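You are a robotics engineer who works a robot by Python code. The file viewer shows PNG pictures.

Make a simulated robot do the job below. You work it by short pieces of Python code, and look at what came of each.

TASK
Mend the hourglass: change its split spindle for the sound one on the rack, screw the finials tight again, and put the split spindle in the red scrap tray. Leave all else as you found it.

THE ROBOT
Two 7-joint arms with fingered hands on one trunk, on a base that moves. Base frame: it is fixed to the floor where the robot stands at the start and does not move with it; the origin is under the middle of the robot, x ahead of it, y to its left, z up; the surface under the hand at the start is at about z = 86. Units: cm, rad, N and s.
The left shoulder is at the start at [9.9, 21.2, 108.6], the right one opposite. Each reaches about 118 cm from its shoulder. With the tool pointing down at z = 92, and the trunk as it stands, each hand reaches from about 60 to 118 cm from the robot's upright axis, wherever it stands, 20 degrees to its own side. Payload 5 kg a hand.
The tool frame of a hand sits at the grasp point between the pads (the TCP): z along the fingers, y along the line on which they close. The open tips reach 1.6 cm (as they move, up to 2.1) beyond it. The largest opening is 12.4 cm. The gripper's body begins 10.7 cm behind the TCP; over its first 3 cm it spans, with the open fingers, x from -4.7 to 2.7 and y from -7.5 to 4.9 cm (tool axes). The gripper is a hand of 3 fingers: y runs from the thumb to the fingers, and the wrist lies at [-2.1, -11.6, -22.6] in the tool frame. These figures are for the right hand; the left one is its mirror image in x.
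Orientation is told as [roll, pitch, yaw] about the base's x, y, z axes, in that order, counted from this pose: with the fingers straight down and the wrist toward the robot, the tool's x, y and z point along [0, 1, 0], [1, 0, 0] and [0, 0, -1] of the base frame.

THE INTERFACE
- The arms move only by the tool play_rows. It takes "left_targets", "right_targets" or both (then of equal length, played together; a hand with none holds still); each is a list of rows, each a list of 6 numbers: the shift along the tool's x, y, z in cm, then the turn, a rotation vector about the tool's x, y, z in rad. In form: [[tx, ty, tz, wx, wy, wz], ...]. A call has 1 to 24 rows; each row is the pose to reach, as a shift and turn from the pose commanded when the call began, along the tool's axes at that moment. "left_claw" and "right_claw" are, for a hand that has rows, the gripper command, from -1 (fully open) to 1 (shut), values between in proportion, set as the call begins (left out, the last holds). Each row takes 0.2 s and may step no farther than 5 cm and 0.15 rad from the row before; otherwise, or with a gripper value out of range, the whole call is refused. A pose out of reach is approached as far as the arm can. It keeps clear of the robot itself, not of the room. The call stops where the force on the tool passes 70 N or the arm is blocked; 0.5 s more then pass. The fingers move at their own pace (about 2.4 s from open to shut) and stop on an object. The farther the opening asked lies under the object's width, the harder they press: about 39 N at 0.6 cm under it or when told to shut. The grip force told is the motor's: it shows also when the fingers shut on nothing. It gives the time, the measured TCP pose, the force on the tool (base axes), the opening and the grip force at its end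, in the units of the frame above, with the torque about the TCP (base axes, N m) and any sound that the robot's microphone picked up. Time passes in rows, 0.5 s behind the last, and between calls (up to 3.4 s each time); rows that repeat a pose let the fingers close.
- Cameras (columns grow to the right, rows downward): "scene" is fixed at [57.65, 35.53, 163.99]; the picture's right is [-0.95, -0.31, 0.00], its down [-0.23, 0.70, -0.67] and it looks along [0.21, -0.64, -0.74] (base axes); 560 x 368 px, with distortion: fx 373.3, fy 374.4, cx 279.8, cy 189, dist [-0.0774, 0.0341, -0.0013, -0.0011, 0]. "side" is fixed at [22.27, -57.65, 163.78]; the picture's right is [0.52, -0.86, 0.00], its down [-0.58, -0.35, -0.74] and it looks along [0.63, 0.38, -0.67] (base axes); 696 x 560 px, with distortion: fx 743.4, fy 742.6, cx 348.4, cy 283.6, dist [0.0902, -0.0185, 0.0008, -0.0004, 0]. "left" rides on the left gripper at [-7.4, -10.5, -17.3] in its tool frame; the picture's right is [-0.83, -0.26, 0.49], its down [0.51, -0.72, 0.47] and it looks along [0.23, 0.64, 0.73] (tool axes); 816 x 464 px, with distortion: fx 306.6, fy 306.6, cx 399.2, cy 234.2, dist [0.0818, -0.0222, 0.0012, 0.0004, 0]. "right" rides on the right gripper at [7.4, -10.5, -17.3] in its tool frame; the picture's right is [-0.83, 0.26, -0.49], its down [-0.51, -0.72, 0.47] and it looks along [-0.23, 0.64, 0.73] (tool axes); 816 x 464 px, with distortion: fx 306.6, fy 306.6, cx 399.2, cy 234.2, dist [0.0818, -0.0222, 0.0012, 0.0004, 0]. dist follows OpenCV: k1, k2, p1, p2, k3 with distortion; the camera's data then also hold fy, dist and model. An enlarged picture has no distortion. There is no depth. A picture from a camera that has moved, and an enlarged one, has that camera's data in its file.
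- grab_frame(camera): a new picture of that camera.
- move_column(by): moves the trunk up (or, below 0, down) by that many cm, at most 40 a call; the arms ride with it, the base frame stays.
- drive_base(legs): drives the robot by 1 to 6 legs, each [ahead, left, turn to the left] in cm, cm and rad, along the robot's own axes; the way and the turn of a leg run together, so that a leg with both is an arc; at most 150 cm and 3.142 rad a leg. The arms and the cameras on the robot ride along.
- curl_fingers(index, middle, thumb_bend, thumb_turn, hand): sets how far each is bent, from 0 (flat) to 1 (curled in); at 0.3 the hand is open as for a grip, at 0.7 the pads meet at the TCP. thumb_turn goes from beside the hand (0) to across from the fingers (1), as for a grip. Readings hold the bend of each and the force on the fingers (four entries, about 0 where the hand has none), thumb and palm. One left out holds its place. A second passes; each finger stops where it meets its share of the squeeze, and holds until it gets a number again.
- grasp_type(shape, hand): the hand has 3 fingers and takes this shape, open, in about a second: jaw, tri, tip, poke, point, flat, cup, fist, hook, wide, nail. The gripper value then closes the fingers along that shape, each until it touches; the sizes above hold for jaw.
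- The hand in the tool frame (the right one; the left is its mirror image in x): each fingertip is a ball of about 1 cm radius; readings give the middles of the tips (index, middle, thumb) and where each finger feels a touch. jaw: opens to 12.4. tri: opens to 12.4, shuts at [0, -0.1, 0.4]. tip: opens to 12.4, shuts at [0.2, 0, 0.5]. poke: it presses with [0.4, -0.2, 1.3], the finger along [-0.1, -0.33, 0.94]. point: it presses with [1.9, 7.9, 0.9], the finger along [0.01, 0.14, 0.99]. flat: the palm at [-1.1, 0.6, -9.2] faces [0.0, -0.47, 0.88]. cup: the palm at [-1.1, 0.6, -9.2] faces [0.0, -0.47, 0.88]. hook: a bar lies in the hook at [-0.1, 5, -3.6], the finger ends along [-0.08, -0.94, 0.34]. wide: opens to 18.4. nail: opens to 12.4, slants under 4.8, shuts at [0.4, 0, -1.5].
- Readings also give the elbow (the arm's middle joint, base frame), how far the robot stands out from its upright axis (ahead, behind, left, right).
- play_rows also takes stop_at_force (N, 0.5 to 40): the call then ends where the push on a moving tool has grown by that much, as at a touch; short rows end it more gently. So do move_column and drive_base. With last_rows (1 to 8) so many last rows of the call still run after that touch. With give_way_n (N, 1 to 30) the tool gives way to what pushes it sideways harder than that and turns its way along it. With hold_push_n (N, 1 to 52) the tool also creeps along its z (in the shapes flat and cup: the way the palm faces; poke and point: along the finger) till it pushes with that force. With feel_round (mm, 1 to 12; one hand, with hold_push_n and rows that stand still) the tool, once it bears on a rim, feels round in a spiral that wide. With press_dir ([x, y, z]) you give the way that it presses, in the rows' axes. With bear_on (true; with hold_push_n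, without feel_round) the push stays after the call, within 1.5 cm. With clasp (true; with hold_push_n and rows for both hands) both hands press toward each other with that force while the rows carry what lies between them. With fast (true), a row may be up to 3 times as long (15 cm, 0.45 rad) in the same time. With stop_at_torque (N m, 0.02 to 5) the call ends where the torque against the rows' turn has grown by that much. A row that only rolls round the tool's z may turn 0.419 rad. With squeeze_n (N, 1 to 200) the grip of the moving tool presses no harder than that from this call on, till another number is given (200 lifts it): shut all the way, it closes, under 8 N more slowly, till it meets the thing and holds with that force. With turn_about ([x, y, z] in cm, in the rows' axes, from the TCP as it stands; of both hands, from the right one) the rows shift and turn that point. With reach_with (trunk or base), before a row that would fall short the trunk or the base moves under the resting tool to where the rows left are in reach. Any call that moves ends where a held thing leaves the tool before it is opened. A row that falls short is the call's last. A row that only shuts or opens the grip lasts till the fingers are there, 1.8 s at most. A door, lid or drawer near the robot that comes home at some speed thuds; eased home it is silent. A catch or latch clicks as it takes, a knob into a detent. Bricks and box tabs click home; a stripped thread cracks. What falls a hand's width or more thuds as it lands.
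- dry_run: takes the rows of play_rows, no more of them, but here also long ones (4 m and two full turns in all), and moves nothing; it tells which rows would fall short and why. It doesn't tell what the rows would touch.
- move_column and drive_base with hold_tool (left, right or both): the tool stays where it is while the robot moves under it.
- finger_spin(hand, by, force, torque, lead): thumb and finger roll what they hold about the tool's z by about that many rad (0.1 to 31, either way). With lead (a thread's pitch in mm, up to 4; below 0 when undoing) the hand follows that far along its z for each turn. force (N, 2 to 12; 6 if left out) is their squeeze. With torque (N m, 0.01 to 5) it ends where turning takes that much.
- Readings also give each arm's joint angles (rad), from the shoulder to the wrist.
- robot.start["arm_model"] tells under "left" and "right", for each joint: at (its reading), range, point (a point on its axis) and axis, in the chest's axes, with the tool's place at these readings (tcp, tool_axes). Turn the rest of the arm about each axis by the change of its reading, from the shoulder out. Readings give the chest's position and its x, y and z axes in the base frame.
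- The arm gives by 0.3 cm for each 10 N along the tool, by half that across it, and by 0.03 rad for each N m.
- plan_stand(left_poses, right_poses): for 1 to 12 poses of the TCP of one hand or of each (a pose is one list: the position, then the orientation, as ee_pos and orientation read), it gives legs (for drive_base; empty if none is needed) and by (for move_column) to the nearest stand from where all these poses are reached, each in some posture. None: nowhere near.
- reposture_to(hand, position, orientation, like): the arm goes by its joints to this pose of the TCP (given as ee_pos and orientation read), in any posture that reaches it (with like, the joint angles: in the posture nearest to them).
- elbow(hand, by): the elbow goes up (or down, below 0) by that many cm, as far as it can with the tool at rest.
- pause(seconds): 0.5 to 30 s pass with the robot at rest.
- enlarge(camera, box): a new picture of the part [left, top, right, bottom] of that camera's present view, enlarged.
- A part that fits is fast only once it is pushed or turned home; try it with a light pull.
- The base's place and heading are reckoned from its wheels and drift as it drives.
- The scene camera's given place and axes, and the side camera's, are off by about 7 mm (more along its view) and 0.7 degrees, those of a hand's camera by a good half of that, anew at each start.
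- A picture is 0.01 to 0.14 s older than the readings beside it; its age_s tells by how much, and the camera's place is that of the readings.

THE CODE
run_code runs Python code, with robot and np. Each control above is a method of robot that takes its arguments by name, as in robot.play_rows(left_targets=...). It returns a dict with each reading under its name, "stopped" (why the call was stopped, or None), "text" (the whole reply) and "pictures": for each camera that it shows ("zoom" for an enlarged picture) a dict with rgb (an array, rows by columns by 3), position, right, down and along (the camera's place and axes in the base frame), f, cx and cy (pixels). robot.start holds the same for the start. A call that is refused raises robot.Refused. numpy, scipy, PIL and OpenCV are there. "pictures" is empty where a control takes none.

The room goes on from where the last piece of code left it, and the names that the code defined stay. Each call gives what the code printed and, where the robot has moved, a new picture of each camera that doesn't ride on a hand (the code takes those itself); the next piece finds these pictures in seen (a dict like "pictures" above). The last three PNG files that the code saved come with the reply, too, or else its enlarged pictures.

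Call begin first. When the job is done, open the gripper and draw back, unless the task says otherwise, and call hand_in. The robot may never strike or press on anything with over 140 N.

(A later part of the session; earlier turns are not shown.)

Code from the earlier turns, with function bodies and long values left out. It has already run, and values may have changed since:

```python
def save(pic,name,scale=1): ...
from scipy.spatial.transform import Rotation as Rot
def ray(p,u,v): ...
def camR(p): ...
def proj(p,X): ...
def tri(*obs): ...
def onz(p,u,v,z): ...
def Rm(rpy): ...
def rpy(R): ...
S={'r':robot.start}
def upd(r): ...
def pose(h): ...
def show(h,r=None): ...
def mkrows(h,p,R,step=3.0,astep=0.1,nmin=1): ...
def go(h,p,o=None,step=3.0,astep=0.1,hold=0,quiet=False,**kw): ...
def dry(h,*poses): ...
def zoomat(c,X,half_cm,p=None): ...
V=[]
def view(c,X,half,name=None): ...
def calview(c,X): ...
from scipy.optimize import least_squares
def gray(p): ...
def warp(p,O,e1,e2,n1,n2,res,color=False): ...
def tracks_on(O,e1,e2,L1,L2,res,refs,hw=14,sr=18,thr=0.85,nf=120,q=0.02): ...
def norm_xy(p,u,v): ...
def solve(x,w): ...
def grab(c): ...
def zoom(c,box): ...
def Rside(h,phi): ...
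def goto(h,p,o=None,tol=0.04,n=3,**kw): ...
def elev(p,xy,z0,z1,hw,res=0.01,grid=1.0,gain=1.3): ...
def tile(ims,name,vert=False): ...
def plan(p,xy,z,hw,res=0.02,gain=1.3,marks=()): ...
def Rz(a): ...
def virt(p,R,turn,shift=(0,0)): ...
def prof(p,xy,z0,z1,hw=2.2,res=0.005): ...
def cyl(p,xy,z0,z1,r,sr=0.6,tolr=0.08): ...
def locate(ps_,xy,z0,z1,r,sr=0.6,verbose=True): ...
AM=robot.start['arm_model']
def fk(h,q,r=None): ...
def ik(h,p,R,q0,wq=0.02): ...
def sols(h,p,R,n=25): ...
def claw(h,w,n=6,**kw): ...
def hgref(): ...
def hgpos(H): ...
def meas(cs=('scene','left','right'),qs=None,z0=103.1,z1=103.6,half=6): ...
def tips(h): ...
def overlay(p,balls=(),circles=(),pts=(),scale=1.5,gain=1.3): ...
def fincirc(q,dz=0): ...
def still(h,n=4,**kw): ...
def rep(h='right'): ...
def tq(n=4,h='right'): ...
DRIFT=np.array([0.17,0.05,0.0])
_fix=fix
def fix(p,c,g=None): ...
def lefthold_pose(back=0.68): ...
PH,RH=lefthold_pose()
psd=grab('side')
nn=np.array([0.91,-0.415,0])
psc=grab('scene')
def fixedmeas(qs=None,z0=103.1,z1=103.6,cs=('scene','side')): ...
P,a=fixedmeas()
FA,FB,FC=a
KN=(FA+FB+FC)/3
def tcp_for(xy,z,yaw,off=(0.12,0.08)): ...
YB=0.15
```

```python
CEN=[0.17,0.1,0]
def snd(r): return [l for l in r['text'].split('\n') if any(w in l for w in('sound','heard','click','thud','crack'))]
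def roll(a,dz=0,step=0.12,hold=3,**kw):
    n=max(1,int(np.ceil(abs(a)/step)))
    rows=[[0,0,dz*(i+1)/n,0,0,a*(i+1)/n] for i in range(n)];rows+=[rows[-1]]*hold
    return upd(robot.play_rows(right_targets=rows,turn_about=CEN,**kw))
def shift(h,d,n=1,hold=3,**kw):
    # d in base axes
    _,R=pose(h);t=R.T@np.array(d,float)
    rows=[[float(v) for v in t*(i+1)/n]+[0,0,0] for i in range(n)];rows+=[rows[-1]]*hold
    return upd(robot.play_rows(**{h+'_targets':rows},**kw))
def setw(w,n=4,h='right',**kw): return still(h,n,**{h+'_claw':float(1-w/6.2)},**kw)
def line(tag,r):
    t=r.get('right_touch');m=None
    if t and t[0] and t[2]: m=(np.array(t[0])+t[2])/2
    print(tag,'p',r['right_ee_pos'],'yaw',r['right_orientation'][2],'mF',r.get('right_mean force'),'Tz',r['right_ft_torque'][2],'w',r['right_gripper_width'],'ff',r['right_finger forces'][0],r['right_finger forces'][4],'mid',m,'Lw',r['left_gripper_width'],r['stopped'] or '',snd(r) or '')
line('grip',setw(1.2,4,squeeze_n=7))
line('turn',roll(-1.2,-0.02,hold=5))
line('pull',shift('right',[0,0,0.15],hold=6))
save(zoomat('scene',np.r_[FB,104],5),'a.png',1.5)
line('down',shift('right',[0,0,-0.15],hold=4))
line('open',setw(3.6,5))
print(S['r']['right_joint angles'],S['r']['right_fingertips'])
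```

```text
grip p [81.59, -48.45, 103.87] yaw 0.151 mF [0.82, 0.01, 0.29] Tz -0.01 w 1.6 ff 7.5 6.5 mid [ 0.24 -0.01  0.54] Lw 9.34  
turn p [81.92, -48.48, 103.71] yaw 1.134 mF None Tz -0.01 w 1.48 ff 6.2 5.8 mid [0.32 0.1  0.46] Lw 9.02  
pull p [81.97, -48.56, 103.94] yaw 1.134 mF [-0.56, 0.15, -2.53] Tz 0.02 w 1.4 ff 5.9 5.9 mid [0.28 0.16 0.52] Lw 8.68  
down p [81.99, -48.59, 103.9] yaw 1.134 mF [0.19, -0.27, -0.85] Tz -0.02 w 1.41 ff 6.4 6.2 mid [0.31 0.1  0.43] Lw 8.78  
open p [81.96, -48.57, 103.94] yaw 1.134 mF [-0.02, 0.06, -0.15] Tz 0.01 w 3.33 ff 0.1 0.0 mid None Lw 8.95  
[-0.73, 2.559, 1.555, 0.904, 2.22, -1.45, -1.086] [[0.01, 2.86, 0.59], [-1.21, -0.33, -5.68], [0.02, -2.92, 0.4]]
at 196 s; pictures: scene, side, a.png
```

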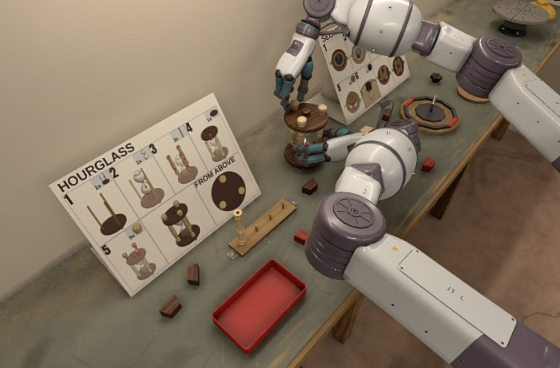

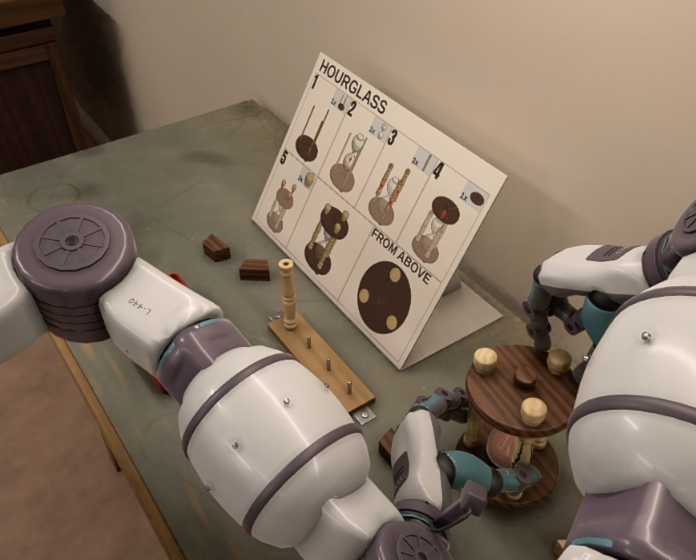

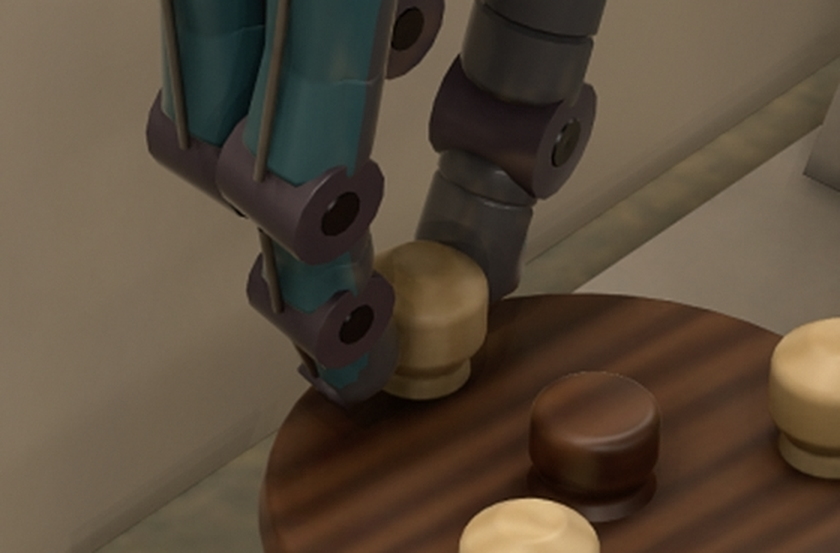

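```python
print(S['r']['text'])
P=[zoomat(c,np.r_[KN,103],6) for c in ('scene','side')]
for q in (FA,FC): locate(P,q,103.1,103.6,1.24,0.9)
for yaw in (0.1,0.6,1.0,1.35):
    print(yaw)
    for m,q,el in sols('right',np.r_[FB,104],Rm([0,0,yaw]),14)[:6]: print('  ',round(m,2),q,el)
```

```text
clock: 196.4
left_ee_pos: [75.26, -44.66, 93.98]
left_orientation: [-1.138, 0.001, 1.082]
left_wrist_force: [-0.4, -0.2, -0.9]
left_mean force: [0.66, -0.35, -0.84]
left_ft_torque: [0.03, 0.0, 0.04]
left_gripper_width: 8.95
left_finger_force: 0.1
left_shape: jaw
left_bend: [0.41, 0.42, 0.41, 0.99]
left_finger forces: [5.3, 1.7, 0.0, 0.1, 6.7, 0.0]
left_fingertips: [[-0.77, 5.48, 0.54], [1.65, 5.3, 0.43], [0.02, -5.53, 0.43]]
left_touch: [[-0.81, 4.86, 0.32], [1.43, 4.83, 0.73], [-0.01, -4.9, 0.43]]
left_joint angles: [2.274, -0.054, -1.812, 1.513, -2.573, 1.922, 0.14]
left_elbow: [59.36, -2.67, 111.56]
right_ee_pos: [81.96, -48.57, 103.94]
right_orientation: [-0.004, 0.0, 1.134]
right_wrist_force: [-1.1, 0.1, 0.5]
right_mean force: [-0.02, 0.06, -0.15]
right_ft_torque: [0.01, -0.01, 0.01]
right_gripper_width: 3.33
right_finger_force: 0.2
right_shape: tip
right_bend: [0.57, 0.93, 0.59, 1.0]
right_finger forces: [0.1, 0.0, 0.1, 0.1, 0.0, 0.0]
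right_fingertips: [[0.01, 2.86, 0.59], [-1.21, -0.33, -5.68], [0.02, -2.92, 0.4]]
right_joint angles: [-0.73, 2.559, 1.555, 0.904, 2.22, -1.45, -1.086]
right_elbow: [35.13, -57.47, 117.82]
right joints allow a turn about the tool's z of: [2.094, 0.0]
trunk travel left (down, up): [-27.8, 28.5]
robot x, y, heading: [0.03, -0.04, -0.304]
stands out: [98.6, 29.7, 28.1, 51.9]
chest position: [7.8, -2.37, 110.18]
chest axes: [[0.773, -0.2388, -0.5878], [0.2952, 0.9554, 0.0], [0.5616, -0.1735, 0.809]]
[ 77.7  -41.48] off [-0.11 -0.04] r [1.24 1.16] q [7.14 4.11] res [0. 0.]
[ 73.79 -48.49] off [ 0.07 -0.08] r [1.25 1.25] q [3.8  7.07] res [-0.  0.]
0.1
   0.22 [ 1.8   0.35 -0.31  1.39  0.71 -1.79 -0.04] [ 39.68 -50.64  94.72]
   0.0 [ 2.88 -0.4   2.34  1.39 -1.65 -1.05 -1.29] [ 42.78 -18.23 135.53]
   0.0 [ 1.94  0.58 -0.7   1.39 -2.09  1.58 -3.  ] [ 34.75 -58.28 101.21]
   0.0 [ 2.89  0.62 -2.35  1.39 -1.05  0.74 -3.  ] [ 26.98 -57.23 132.76]
   0.0 [ 1.77  0.07  0.07  1.39 -2.86  1.94  2.82] [ 44.89 -39.76  92.37]
   0.0 [-0.21  2.57  0.69  1.39  2.2  -0.69  0.09] [ 27.12 -55.75 134.62]
0.6
   0.62 [ 2.35  0.71 -1.44  1.21  1.85 -1.23 -0.41] [ 30.91 -61.67 115.24]
   0.53 [ 2.43  0.72 -1.59  1.21  1.95 -1.17 -0.43] [ 30.29 -61.6  117.84]
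   0.24 [ 2.13  0.65 -1.01  1.21 -1.58  1.43  2.76] [ 33.38 -60.27 107.97]
   0.18 [ 1.86  0.34 -0.27  1.21  0.96 -1.83 -0.51] [ 40.77 -50.38  97.29]
   0.02 [-0.33  2.54  0.82  1.21  2.56 -0.9  -0.69] [ 29.32 -57.04 130.46]
   0.0 [ 2.9  -0.18  2.57  1.21  1.25  1.2   1.53] [ 41.47 -27.94 137.38]
1.0
   0.22 [ 2.01  0.43 -0.57  0.99 -1.76  1.79  2.3 ] [ 39.76 -53.58 103.77]
   0.18 [ 1.99  0.4  -0.49  0.99  1.31 -1.83 -0.85] [ 40.5  -52.49 102.88]
   0.05 [-0.7   2.52  1.5   0.99 -0.93  1.35  2.2 ] [ 33.74 -58.7  118.68]
   0.02 [-0.55  2.55  1.17  0.99  2.48 -1.25 -1.04] [ 33.17 -57.52 123.53]
   0.01 [ 2.35 -0.32  1.43  0.99  2.21  2.    1.38] [ 50.45 -25.53 116.3 ]
   0.0 [ 2.81 -0.11  2.57  0.99  1.18  1.47  1.31] [ 43.15 -32.   133.85]
1.35
   0.44 [ 2.49  0.49 -1.82  0.74 -0.68  1.57  1.77] [ 37.85 -54.03 120.64]
   0.34 [ 2.35  0.49 -1.42  0.74  2.14 -1.66 -1.29] [ 38.66 -54.49 116.08]
   0.0 [ 2.7  -0.05  2.57  0.74  1.12  1.7   1.15] [ 44.77 -35.25 129.42]
   0.0 [ 2.07  0.3  -0.42  0.74  1.26 -2.01 -1.24] [ 43.5  -48.82 106.45]
at 196 s; pictures: 301_zoom.png, 303_zoom.png
```

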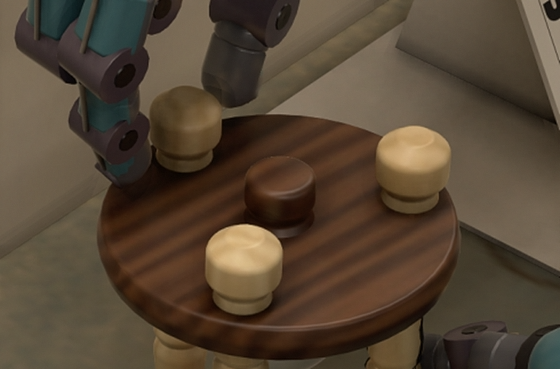

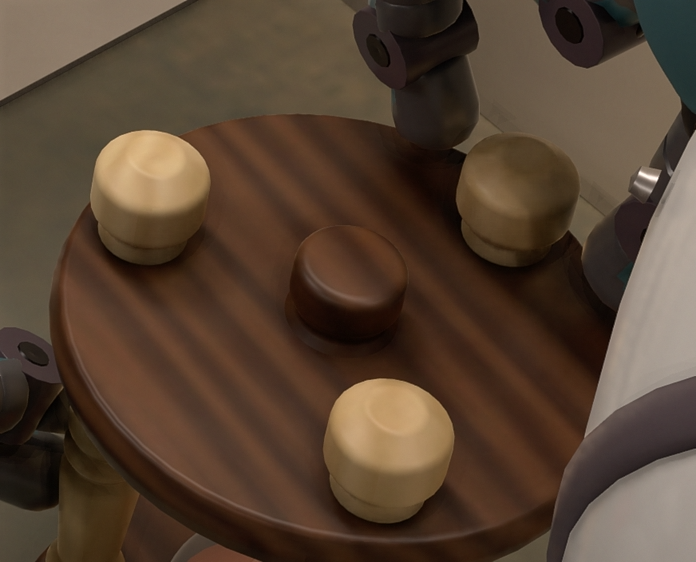

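```python
p0,_=pose('right')
go('right',p0+[0,0,5],[0,0,1.05],step=1.5)
go('right',[74,-56,118],[0,0,0.5]);go('right',[56,-68,124],[0,0,0.2])
q0=np.array(S['r']['right_joint angles']);print(q0,S['r']['right_elbow'])
PT=np.array([60,-66,124.]);RT=Rm([0,0,0.2])
q1,e,m=ik('right',PT,RT,np.array([2.6,1.0,-1.7,1.5,1.9,-1.2,-0.2]));print(q1,e,m)
for s in np.linspace(0,1,9):
    a_,B,pts=fk('right',q0+(q1-q0)*s);print('   ',a_,pts[3],pts[5],B[:,2])
```

```text
right t 197.3 pos [81.91, -48.6, 105.8] ori [-0.006, -0.002, 1.104] F [-0.5, -0.5, 0.8] T [0.02, 0.02, 0.0] w 3.33 gf 0.1 ff [0.1, 0.0, 0.0, 0.0, 0.0, 0.0] stop None
right t 199.3 pos [73.99, -55.84, 117.74] ori [-0.002, 0.001, 0.492] F [0.2, 0.2, 0.2] T [0.0, -0.01, 0.01] w 3.33 gf 0.0 ff [0.1, 0.1, 0.1, 0.1, 0.0, 0.0] stop None
right t 201.6 pos [55.87, -68.07, 124.08] ori [0.003, 0.001, 0.201] F [0.8, -0.2, 0.2] T [0.01, 0.05, 0.0] w 3.33 gf 0.0 ff [0.1, 0.1, 0.0, 0.0, 0.0, 0.0] stop None
[-0.23  2.    1.45  1.4   1.91 -1.5  -0.17] [7.87, -68.7, 122.43]
[ 2.84  1.08 -1.64  1.36  1.88 -1.47 -0.15] 5.364144338762749e-06 0.12539947007281205
    [ 55.8  -68.07 124.08] [  7.9  -68.7  122.59] [ 44.92 -72.54 146.63] [-0.  0. -1.]
    [ 46.7  -76.8  125.47] [ -0.55 -68.68 122.84] [ 34.6  -79.04 147.73] [ 0.02 -0.   -1.  ]
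    [ 39.12 -83.18 122.62] [ -6.64 -68.78 119.23] [ 25.93 -85.4  144.26] [ 0.07  0.07 -1.  ]
    [ 36.12 -86.21 117.01] [ -8.86 -69.25 113.72] [ 21.95 -90.12 137.77] [ 0.11  0.17 -0.98]
    [ 38.7  -85.61 111.7 ] [ -6.9  -70.06 108.74] [ 24.1  -92.09 131.49] [ 0.13  0.28 -0.95]
    [ 45.26 -81.79 109.47] [ -1.74 -70.87 106.53] [ 31.15 -90.61 128.7 ] [ 0.11  0.33 -0.94]
    [ 52.69 -75.93 111.34] [  4.59 -71.15 108.4 ] [ 39.82 -85.69 130.99] [ 0.07  0.31 -0.95]
    [ 58.15 -69.94 116.58] [  9.69 -70.32 114.4 ] [ 46.57 -78.32 137.61] [ 0.03  0.19 -0.98]
    [ 60. -66. 124.] [ 11.45 -67.97 123.28] [ 49.08 -70.39 146.55] [-0.  0. -1.]
at 202 s; pictures: scene, side
```

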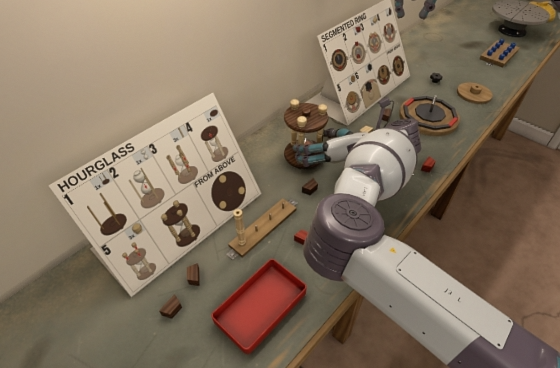

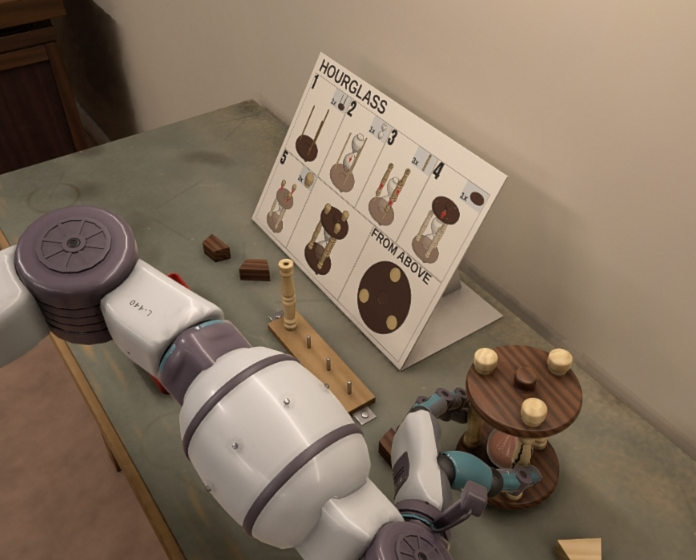

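```python
_go=go
class Short(Exception): pass
def go(h,p,o=None,allow=False,**kw):
    r=_go(h,p,o,**kw)
    e=np.linalg.norm(pose(h)[0]-np.array(p))
    if not allow and (e>0.7 or r['stopped']):
        raise Short('%s short by %.2f: %s | %s'%(h,e,r['stopped'],[l for l in r['text'].split('\n') if 'short' in l]))
    return r
go('right',[50,-66,126],[0,0,0.1])
r=upd(robot.reposture_to(hand='right',position=[52,-66,124.],orientation=[0,0,0.1],like=[2.75,1.2,-1.55,1.55,1.85,-1.45,0.0]))
show('right');show('left');print(r['right_joint angles'],r['right_elbow'])
d=dry('right',([72,-58,116],[0,0,0.4]),(np.r_[FB,112],[0,0,0.15]),(np.r_[FB,104],[0,0,0.15]),(np.r_[FB,104],[0,0,0.7]),(np.r_[FB,104],[0,0,1.3]),(np.r_[FB,112],[0,0,0.7]),
 (np.r_[FA,110],[0,0,0.0]),(np.r_[FA,104],[0,0,-0.6]),(np.r_[FA,104],[0,0,0.8]),(np.r_[FC,110],[0,0,0.0]),(np.r_[FC,104],[0,0,-0.1]),(np.r_[FC,104],[0,0,-0.8]),(np.r_[FC,104],[0,0,-1.3]))
```

```text
right t 202.7 pos [50.08, -65.97, 125.96] ori [-0.002, -0.002, 0.101] F [0.3, -0.1, -0.1] T [0.0, -0.01, 0.01] w 3.33 gf 0.0 ff [0.0, 0.1, 0.1, 0.1, 0.1, 0.0] stop None
Traceback (most recent call last):
  File "code39", line 11, in <module>
    r=upd(robot.reposture_to(hand='right',position=[52,-66,124.],orientation=[0,0,0.1],like=[2.75,1.2,-1.55,1.55,1.85,-1.45,0.0]))
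          ~~~~~~~~~~~~~~~~~~^^^^^^^^^^^^^^^^^^^^^^^^^^^^^^^^^^^^^^^^^^^^^^^^^^^^^^^^^^^^^^^^^^^^^^^^^^^^^^^^^^^^^^^^^^^^^^^^^^^^^
Refused: it found no way there; nothing moved
at 203 s; pictures: scene, side
```

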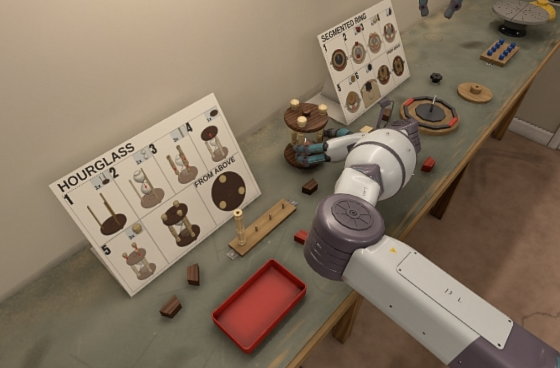

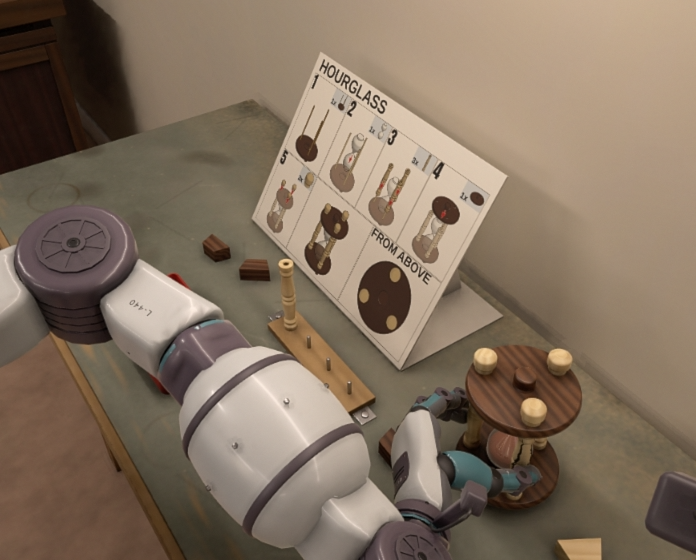

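```python
q0=np.array(S['r']['right_joint angles']);print(q0)
for PT,yaw in [([40,-76,120],-0.2),([36,-72,118],-0.3),([42,-66,116],-0.2),([38,-80,116],-0.4)]:
    RT=Rm([0,0,yaw]);PT=np.array(PT,float)
    qa,e,m=ik('right',PT,RT,q0)
    qb,e2,m2=ik('right',PT,RT,np.array([qa[0]+2.9,np.pi-qa[1],qa[2]-2.9,*qa[3:]]))
    dev=np.array([fk('right',qa+(qb-qa)*s)[0]-PT for s in np.linspace(0,1,9)])
    print(PT,qa,qb,round(m2,2),np.abs(dev).max(0),dev[:,2].min(),fk('right',qa)[2][3])
```

```text
[-0.15  1.91  1.47  1.55  1.85 -1.56 -0.  ]
[ 40. -76. 120.] [-0.13  1.67  1.47  1.65  1.65 -1.63  0.1 ] [ 2.79  1.47 -1.42  1.65  1.63 -1.65  0.11] 0.18 [4.51 3.2  3.02] -3.0222905575156176 [ -5.   -70.12 113.8 ]
[ 36. -72. 118.] [-0.12  1.57  1.51  1.85  1.6  -1.68  0.28] [ 2.78  1.57 -1.39  1.85  1.6  -1.68  0.28] 0.18 [0.01 0.01 0.  ] -0.003328616001979867 [ -8.33 -69.69 110.6 ]
[ 42. -66. 116.] [-0.16  1.65  1.46  1.92  1.64 -1.56  0.34] [ 2.75  1.5  -1.44  1.92  1.63 -1.58  0.34] 0.22 [2.82 2.54 1.68] -1.675069807155154 [ -5.59 -70.12 112.83]
[ 38. -80. 116.] [-0.16  1.59  1.46  1.69  1.52 -1.61  0.22] [ 2.75  1.55 -1.43  1.69  1.51 -1.61  0.22] 0.22 [1.04 0.68 0.68] -0.6806827080164197 [ -7.41 -69.89 111.07]
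at 203 s; pictures: none, as the robot has not moved
```

```python
go('right',[40,-70,118],[0,0,-0.2])
qa=np.array(S['r']['right_joint angles']);print(qa)
PT=np.array([42,-69,117.]);RT=Rm([0,0,-0.15])
qb,e2,m2=ik('right',PT,RT,np.array([2.6,np.pi-qa[1],-1.3,*qa[3:]]));print(qb,e2,m2)
r=upd(robot.reposture_to(hand='right',position=list(PT),orientation=[0,0,-0.15],like=[float(v) for v in qb]))
show('right');show('left');print(r['right_joint angles'],r['right_elbow'])
d=dry('right',([60,-64,118],[0,0,0.2]),([72,-58,116],[0,0,0.4]),(np.r_[FB,112],[0,0,0.15]),(np.r_[FB,104],[0,0,0.15]),(np.r_[FB,104],[0,0,0.7]),(np.r_[FB,104],[0,0,1.3]),(np.r_[FB,112],[0,0,0.7]),
 (np.r_[FA,110],[0,0,0.0]),(np.r_[FA,104],[0,0,-0.6]),(np.r_[FA,104],[0,0,0.8]),(np.r_[FC,110],[0,0,0.0]),(np.r_[FC,104],[0,0,-0.1]),(np.r_[FC,104],[0,0,-0.8]),(np.r_[FC,104],[0,0,-1.3]))
```

```text
right t 204.2 pos [39.92, -70.03, 118.06] ori [0.003, -0.005, -0.201] F [0.1, 0.0, -0.3] T [0.0, 0.01, -0.02] w 3.33 gf 0.0 ff [0.0, 0.0, 0.1, 0.1, 0.0, 0.0] stop None
[-0.08  1.63  1.42  1.82  1.66 -1.61  0.24]
[ 2.62  1.49 -1.29  1.82  1.65 -1.6   0.22] 3.6326512948449205e-07 0.351610946515434
right t 213.4 pos [42.06, -69.02, 116.96] ori [0.003, -0.004, -0.155] F [0.4, 0.7, -0.3] T [0.02, 0.01, 0.01] w 3.57 gf 0.0 ff [0.0, 0.1, 0.0, 0.1, 0.1, 0.0] stop None
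left t 213.4 pos [75.27, -44.61, 93.9] ori [-1.136, -0.001, 1.081] F [-0.3, -0.4, -1.4] T [0.06, 0.0, -0.01] w 8.83 gf 0.1 ff [2.5, 4.5, 0.0, 0.0, 6.7, 0.0] stop None
[-0.829, 1.655, 2.149, 1.836, 1.628, -1.6, 0.225] [-4.41, -70.46, 111.79]
right hand would fall short: row 6, 7 (row 6: joint 2 at its end (1 is at the shoulder); short by 0.1 cm and 0.157 rad; another posture of the arm reaches the last pose; with reach_with the robot looks for a place from which the rows are in reach)
right fingertips at the last pose, as now bent (base frame): [[74.5, -51.1, 103.4], [72.3, -48.4, 109.6], [72.9, -45.6, 103.4]]
at 213 s; pictures: scene, side
```

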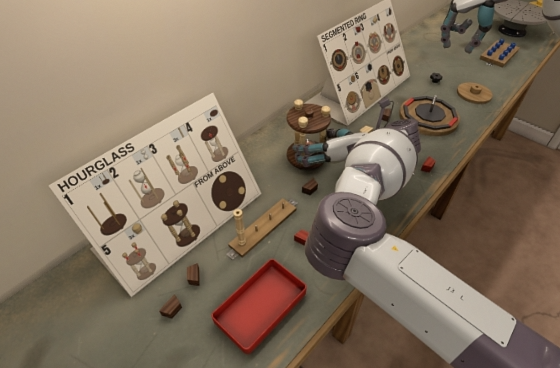

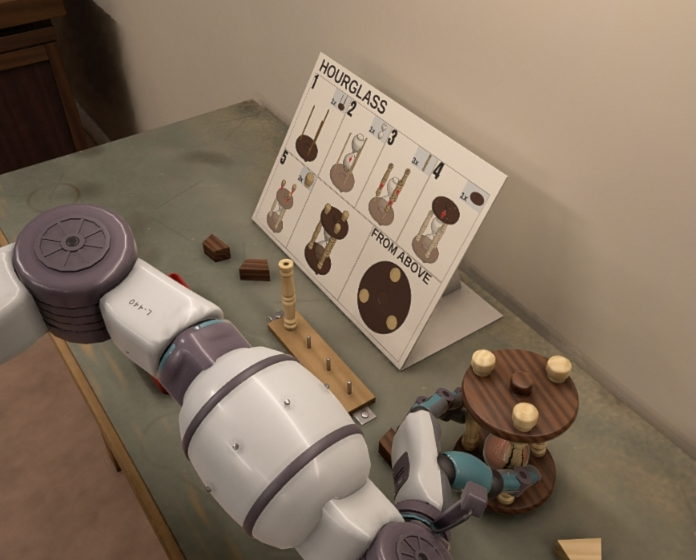

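```python
upd(robot.pause(seconds=1));show('left');rep('left');print(S['r']['chest position'])
P=[zoomat(c,[77,-46,95],12) for c in ('scene','side','left')]
tile([elev(p,KN,84,106,8,0.03) for p in P],'a.png')
save(P[0],'b.png',1.5)
```

```text
left t 214.4 pos [75.29, -44.6, 93.92] ori [-1.136, -0.001, 1.081] F [0.4, 0.8, -2.5] T [0.04, -0.03, -0.01] w 8.74 gf 0.1 ff [2.8, 5.1, 0.0, 0.0, 6.6, 0.1] stop None
  meanF [0.22, 0.37, -2.09] tips [[-0.74, 5.29, 0.48], [1.47, 5.4, 0.48], [-0.06, -5.55, 0.29]] touch [[-0.78, 4.63, -0.06], [1.46, 4.55, 0.59], [0.07, -4.95, -0.81]]
[7.86, -2.42, 110.26]
at 214 s; pictures: scene, side, a.png, b.png
```

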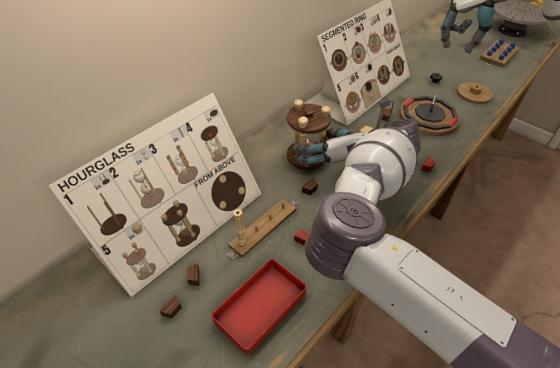

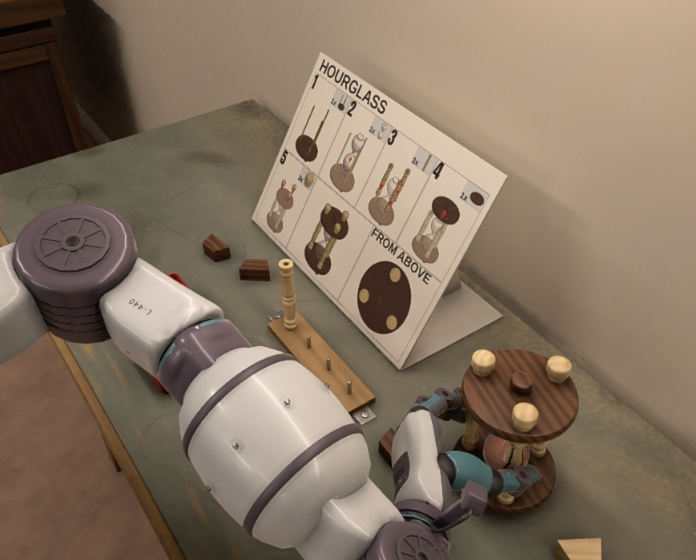

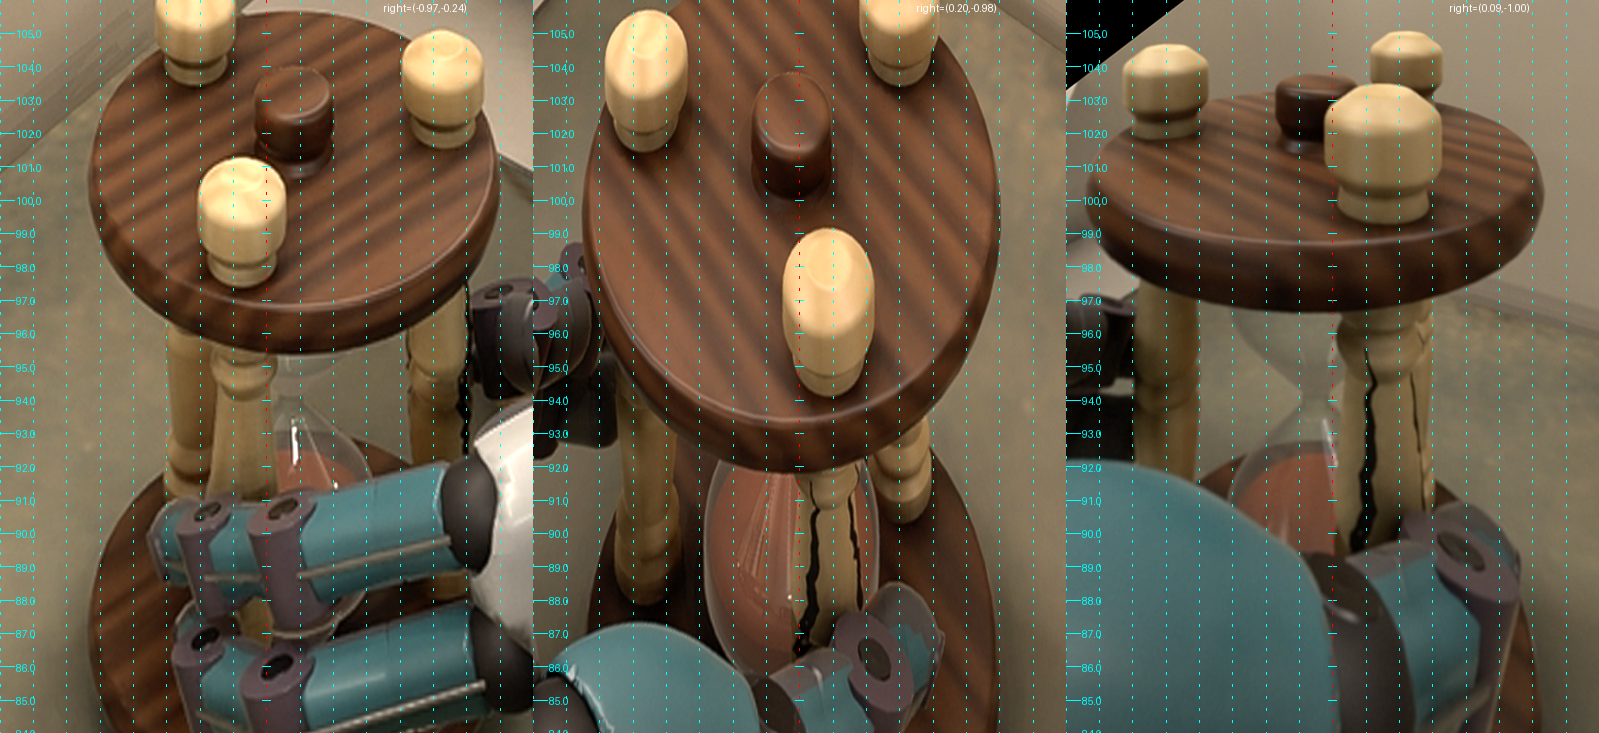

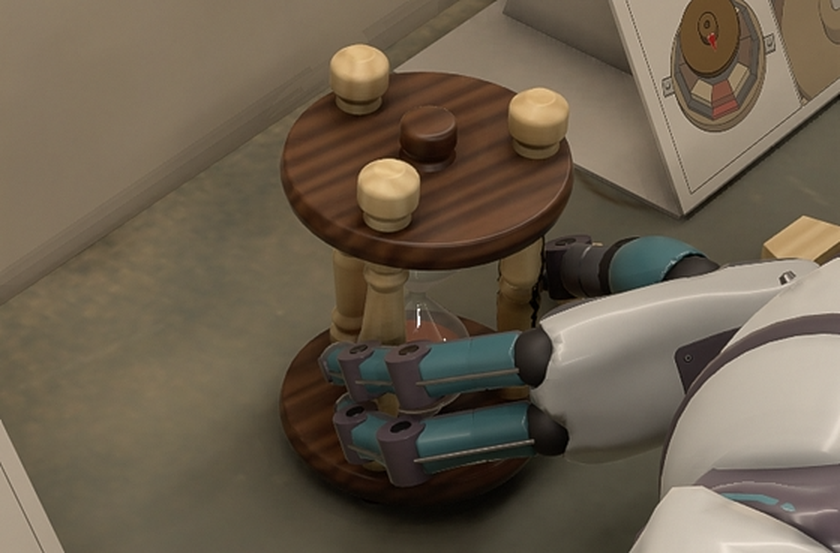

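```python
claw('left',9.6,4);claw('left',12.0,6)
PL,RLh=pose('left')
go('left',PL-7*RLh[:,2],RLh,step=1.5)
FA,FB,FC=[q+[-0.7,0] for q in (FA,FB,FC)]
P,a=fixedmeas();FA,FB,FC=a;KN=(FA+FB+FC)/3
print(np.linalg.norm(FA-FB),np.linalg.norm(FB-FC),np.linalg.norm(FA-FC))
qa=np.array(S['r']['right_joint angles']);print(qa)
for PT,yaw in [([52,-66,116],0.0),([60,-64,116],0.1),([48,-64,114],0.0)]:
    PT=np.array(PT,float);RT=Rm([0,0,yaw])
    qb,e2,m2=ik('right',PT,RT,np.array([2.3,1.25,-1.1,*qa[3:]]));print(PT,qb,e2,m2,fk('right',qb)[2][3])
```

```text
left t 215.9 pos [75.2, -44.64, 93.98] ori [-1.136, 0.001, 1.081] F [-0.9, -0.4, 0.3] T [-0.04, 0.0, 0.01] w 9.48 gf 0.2 ff [0.0, 0.0, 0.0, 0.0, 0.0, 0.1] stop None
left t 222.0 pos [75.19, -44.64, 93.97] ori [-1.136, 0.001, 1.081] F [-0.5, 0.9, -0.3] T [0.0, -0.01, -0.03] w 11.51 gf 0.1 ff [0.1, 0.1, 0.0, 0.0, 0.0, 0.0] stop None
left t 224.3 pos [69.8, -41.88, 96.82] ori [-1.136, 0.001, 1.081] F [0.1, 0.3, -1.4] T [0.01, 0.03, 0.04] w 11.51 gf 0.0 ff [0.0, 0.1, 0.0, 0.1, 0.0, 0.0] stop None
[ 77.42 -41.46] off [-0.51  0.06] r [1.25 1.23] q [6.38 3.58] res [ 0. -0.]
[ 80.68 -48.73] off [0.51 0.34] r [1.25 1.24] q [2.55 7.68] res [-0. -0.]
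[ 72.78 -47.92] off [ 0.27 -0.69] r [1.19 1.24] q [3.52 8.61] res [-0.  0.]
7.965770268402864 7.9437745682363525 7.950913374404307
[-0.85  1.66  2.17  1.84  1.62 -1.6   0.23]
[ 52. -66. 116.] [ 2.32  1.3  -1.07  1.72  1.61 -1.54  0.14] 2.5537005578947455e-06 0.46762208285345963 [  4.38 -70.84 112.93]
[ 60. -64. 116.] [ 2.32  1.14 -1.09  1.58  1.59 -1.52  0.06] 6.709777844825493e-06 0.48837814640482424 [ 12.11 -69.92 113.7 ]
[ 48. -64. 114.] [ 2.3   1.4  -1.07  1.86  1.65 -1.51  0.19] 3.7138364312844134e-06 0.5016762785818625 [ -0.27 -70.8  112.16]
at 224 s; pictures: scene, side, 327_zoom.png, 329_zoom.png
```

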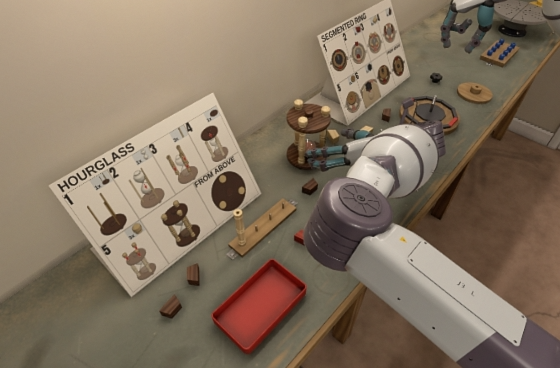

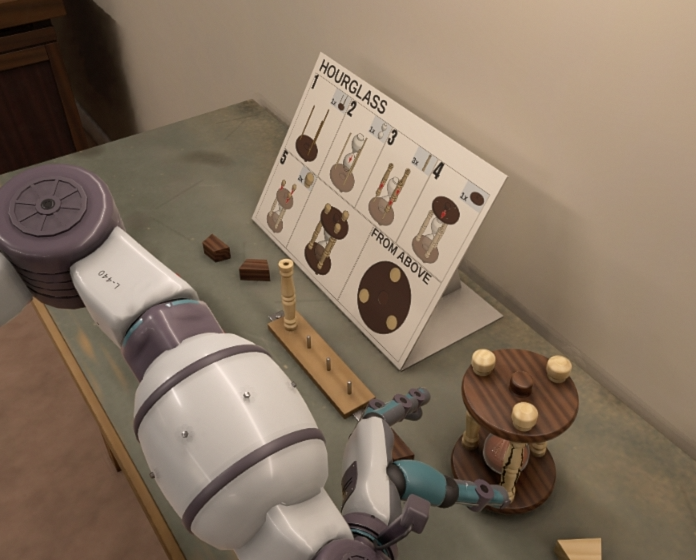

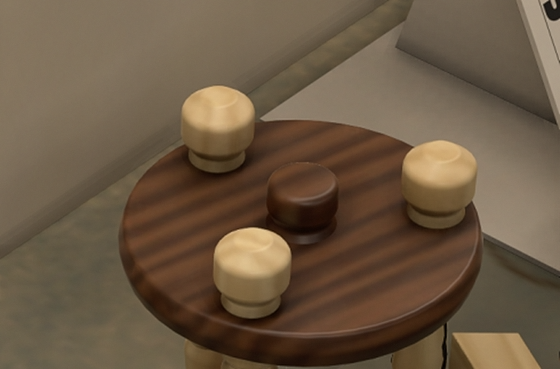

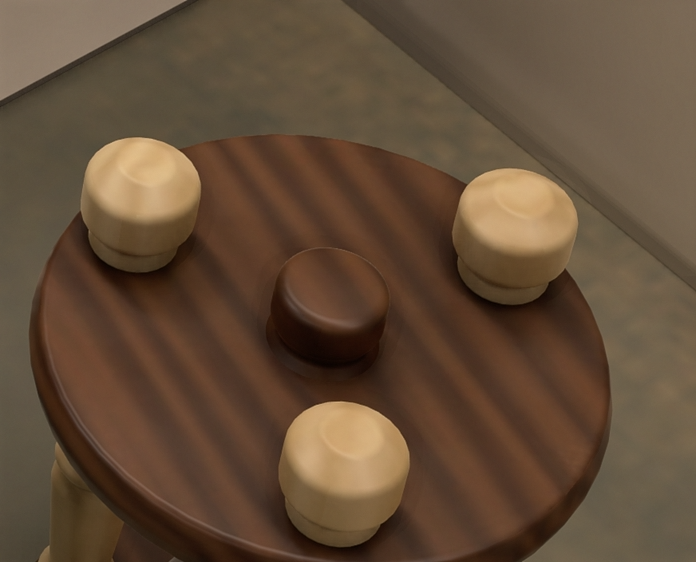

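```python
try:
    r=upd(robot.reposture_to(hand='right',position=[52,-66,116.],orientation=[0,0,0.0],like=[2.32,1.3,-1.07,1.72,1.61,-1.54,0.14]))
    show('right');show('left');print(r['right_joint angles'],r['right_elbow']);print(r['text'][-400:])
except robot.Refused as e: print(e)
```

```text
right t 235.0 pos [52.09, -66.03, 115.95] ori [0.0, -0.004, -0.001] F [0.8, 0.1, 0.1] T [-0.02, 0.02, 0.01] w 3.56 gf 0.1 ff [0.1, 0.0, 0.0, 0.0, 0.0, 0.0] stop None
left t 235.0 pos [69.85, -41.88, 96.85] ori [-1.136, 0.001, 1.081] F [-0.3, -0.4, -0.1] T [0.0, -0.04, 0.02] w 11.51 gf 0.1 ff [0.1, 0.1, 0.0, 0.0, 0.0, 0.1] stop None
[-0.81, 1.85, 2.101, 1.714, 1.611, -1.567, 0.147] [5.02, -70.85, 111.9]
29, -0.42, -5.68], [0.02, -2.92, 0.4]]
right_joint angles: [-0.81, 1.85, 2.101, 1.714, 1.611, -1.567, 0.147]
right_elbow: [5.02, -70.85, 111.9]
trunk travel left (down, up): [-27.9, 28.4]
robot x, y, heading: [0.03, -0.04, -0.304]
stands out: [82.4, 29.8, 28.0, 74.5]
chest position: [8.08, -2.54, 109.17]
chest axes: [[0.7684, -0.2375, -0.5942], [0.2952, 0.9554, -0.0001], [0.5678, -0.1753, 0.8043]]
at 235 s; pictures: scene, side
```

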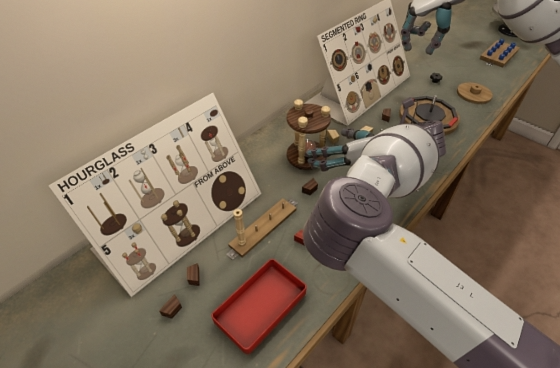

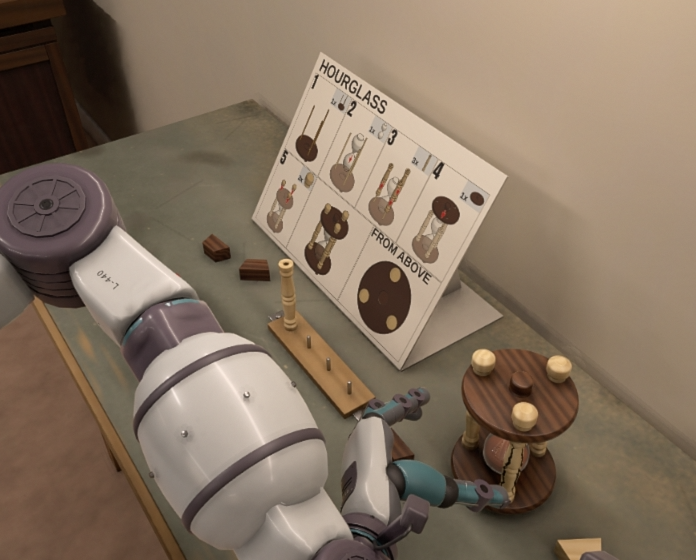

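```python
def ikq1(h,p,R,q0,q1):
    lo,hi=np.array(AM[h]['range']).T
    def f(q):
        a,B,_=fk(h,q);return np.r_[(a-p),30*Rot.from_matrix(B.T@R).as_rotvec(),5*(q[0]-q1)]
    s=least_squares(f,np.clip(q0,lo+1e-3,hi-1e-3),bounds=(lo,hi));return s.x,np.linalg.norm(s.fun[:6]),np.minimum(s.x-lo,hi-s.x).min()
go('right',[42,-68,116],[0,0,-0.15]);qa=np.array(S['r']['right_joint angles']);print(qa)
PT=np.array([48,-66,113.]);RT=Rm([0,0,0.0])
qb,e2,m2=ikq1('right',PT,RT,np.array([1.3,1.35,-0.1,1.8,1.5,-1.6,0.2]),1.3);print(qb,e2,m2,fk('right',qb)[2][3])
print(np.array([fk('right',qa+(qb-qa)*s)[0] for s in np.linspace(0,1,7)]))
try:
    r=upd(robot.reposture_to(hand='right',position=list(PT),orientation=[0,0,0.0],like=[float(v) for v in qb]))
    show('right');print(r['right_joint angles'],r['right_elbow'])
except robot.Refused as e: print(e)
```

```text
right t 236.4 pos [41.84, -67.87, 116.09] ori [-0.005, 0.005, -0.148] F [-0.3, -0.5, -1.3] T [-0.02, 0.03, 0.01] w 3.56 gf 0.1 ff [0.0, 0.0, 0.1, 0.0, 0.0, 0.0] stop None
[-0.75  1.65  2.08  1.86  1.63 -1.61  0.24]
[ 1.62  0.98 -0.    1.83  1.27 -2.01  0.09] 0.37243891399237755 3.1954350276919286e-10 [ 14.61 -68.25  96.46]
[[ 41.8  -67.87 116.06]
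 [ 34.82 -73.6  116.55]
 [ 29.53 -77.46 113.9 ]
 [ 28.49 -78.74 109.56]
 [ 32.51 -77.18 106.42]
 [ 40.   -72.81 107.15]
 [ 47.85 -66.   112.73]]
right t 241.5 pos [47.9, -66.18, 113.12] ori [0.0, 0.0, 0.002] F [0.3, 0.5, 1.0] T [0.01, -0.03, 0.02] w 3.56 gf 0.1 ff [0.0, 0.1, 0.0, 0.0, 0.0, 0.0] stop None
[0.581, 1.868, 0.414, 1.815, 1.916, -1.183, 0.066] [-6.47, -67.87, 123.28]
at 241 s; pictures: scene, side
```

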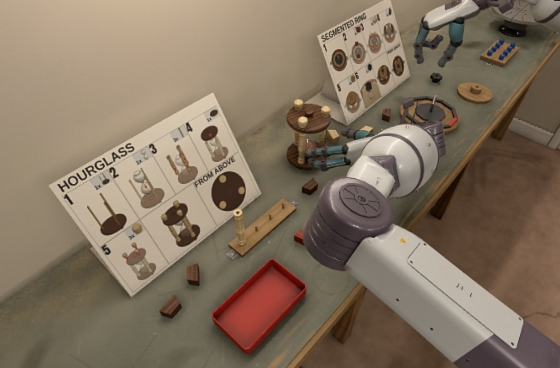

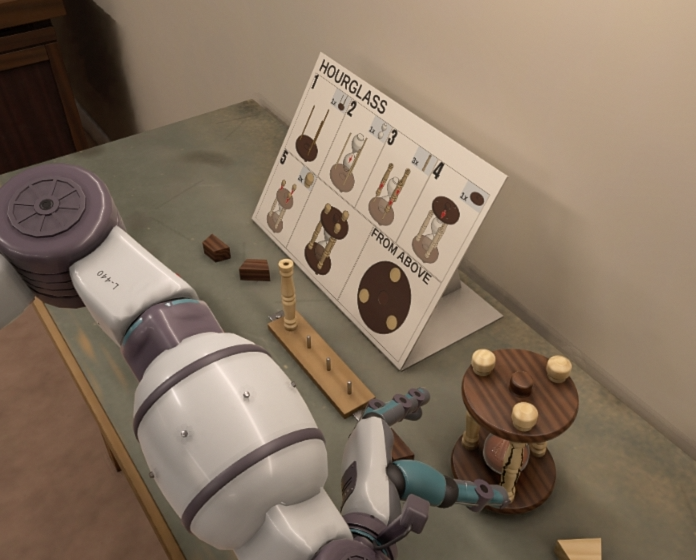

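```python
go('right',[40,-68,114],[0,0,-0.1]);qa=np.array(S['r']['right_joint angles']);print(qa,S['r']['right_elbow'])
PT=np.array([52,-66,112.]);RT=Rm([0,0,0.0])
qb,e2,m2=ikq1('right',PT,RT,np.array([2.1,1.3,-0.9,1.8,1.5,-1.6,0.2]),2.1);print(qb,e2,m2,fk('right',qb)[2][3])
print(np.array([fk('right',qa+(qb-qa)*s)[0] for s in np.linspace(0,1,7)]))
try:
    r=upd(robot.reposture_to(hand='right',position=list(PT),orientation=[0,0,0.0],like=[float(v) for v in qb]))
    show('right');print(r['right_joint angles'],r['right_elbow'])
except robot.Refused as e: print(e)
```

```text
right t 242.6 pos [39.96, -67.72, 114.02] ori [-0.002, -0.006, -0.105] F [0.9, -1.2, -0.1] T [-0.03, 0.0, -0.02] w 3.56 gf 0.0 ff [0.1, 0.0, 0.1, 0.0, 0.1, 0.0] stop None
[ 0.9   1.6   0.37  1.91  1.7  -1.52  0.18] [-8.15, -69.98, 111.31]
[ 2.1   1.31 -0.85  1.77  1.57 -1.55  0.15] 4.5707521917467706e-14 0.4613125159387079 [  4.46 -71.08 108.84]
[[ 40.1  -67.83 114.02]
 [ 40.74 -68.99 112.58]
 [ 42.19 -69.4  111.35]
 [ 44.28 -69.15 110.56]
 [ 46.79 -68.37 110.37]
 [ 49.45 -67.25 110.84]
 [ 52.   -66.   112.  ]]
right t 246.9 pos [52.06, -66.04, 111.92] ori [0.003, 0.006, -0.001] F [-0.5, -0.5, -1.0] T [0.04, 0.0, 0.02] w 3.56 gf 0.1 ff [0.1, 0.0, 0.1, 0.0, 0.0, 0.0] stop None
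[2.063, 1.288, -0.782, 1.758, 1.553, -1.581, 0.15] [5.16, -71.2, 107.78]
at 247 s; pictures: scene, side
```

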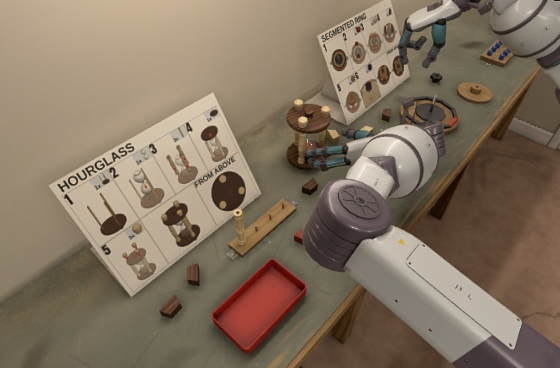

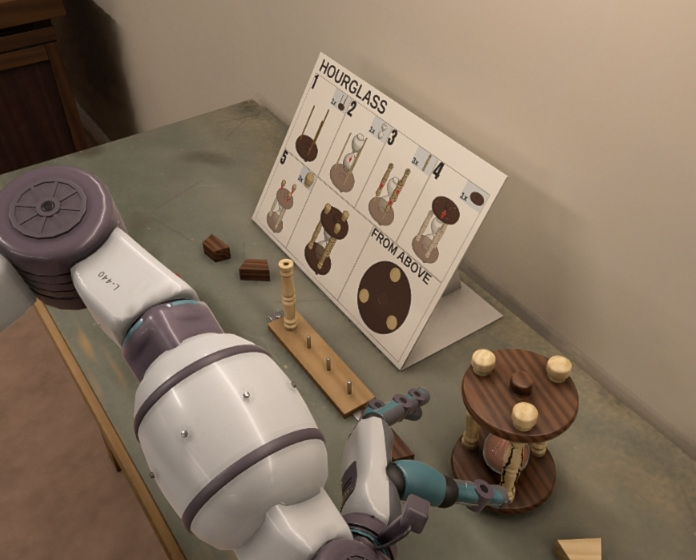

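```python
def NT(n,t): return n*np.array([0.91,-0.415])+t*np.array([0.415,0.91])
d=dry('right',([62,-60,116],[0,0,0.2]),([72,-54,116],[0,0,0.4]),(np.r_[FB,112],[0,0,0.15]),(np.r_[FB,104],[0,0,0.0]),(np.r_[FB,104],[0,0,0.7]),(np.r_[FB,104],[0,0,1.35]),(np.r_[FB,112],[0,0,0.7]),
 (np.r_[FA,110],[0,0,0.0]),(np.r_[FA,104],[0,0,-0.9]),(np.r_[FA,104],[0,0,0.8]),(np.r_[FC,110],[0,0,0.0]),(np.r_[FC,104],[0,0,-0.2]),(np.r_[FC,104],[0,0,-0.8]),(np.r_[FC,104],[0,0,-1.5]))
go('right',[62,-60,116],[0,0,0.1]);go('right',np.r_[FA,113],[0,0,-0.1])
setw(3.8,4)
def approach(F,z,yaw,sq=4):
    goto('right',tcp_for(F,z+2.2,yaw),[0,0,yaw],step=1.5,n=1,tol=0.08)
    go('right',tcp_for(F,z,yaw),[0,0,yaw],step=0.5,hold=2,stop_at_force=2.5)
    line('grip',setw(1.0,8,squeeze_n=sq))
approach(FA,103.9,-0.3)
print(S['r']['right_joint angles'],S['r']['right_elbow'])
save(zoomat('scene',np.r_[KN,103],7),'a.png',1.5);save(zoomat('right',np.r_[FA,103.5],4),'b.png')
```

```text
every row is in reach
right fingertips at the last pose, as now bent (base frame): [[73.1, -50.7, 103.7], [71.4, -47.6, 109.8], [72.5, -45.0, 103.7]]
right t 248.3 pos [61.86, -59.9, 116.09] ori [-0.001, -0.004, 0.104] F [-0.3, 0.0, -0.1] T [0.0, 0.0, -0.04] w 3.56 gf 0.0 ff [0.0, 0.0, 0.0, 0.1, 0.0, 0.0] stop None
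right t 251.2 pos [77.57, -41.31, 112.85] ori [0.003, -0.005, -0.103] F [-0.1, -0.4, -0.1] T [-0.04, 0.02, 0.02] w 3.56 gf 0.1 ff [0.1, 0.0, 0.0, 0.1, 0.1, 0.0] stop None
right t 255.0 pos [77.44, -41.53, 105.88] ori [-0.002, 0.003, -0.298] F [-0.6, 0.3, 1.0] T [0.01, -0.04, 0.0] w 3.68 gf 0.1 ff [0.0, 0.0, 0.0, 0.0, 0.1, 0.0] stop None
right t 256.4 pos [77.49, -41.64, 104.19] ori [0.002, -0.007, -0.306] F [-0.2, 0.1, 0.1] T [0.01, 0.0, -0.01] w 3.68 gf 0.1 ff [0.0, 0.0, 0.0, 0.0, 0.0, 0.1] stop None
grip p [77.45, -41.63, 104.22] yaw -0.306 mF [-0.49, -0.02, 0.19] Tz 0.01 w 2.09 ff 3.4 3.8 mid [0.29 0.   0.42] Lw 11.51  
[2.189, 0.716, -1.15, 1.67, 1.077, -1.569, 0.857] [31.54, -61.84, 108.9]
at 259 s; pictures: scene, side, a.png, b.png
```

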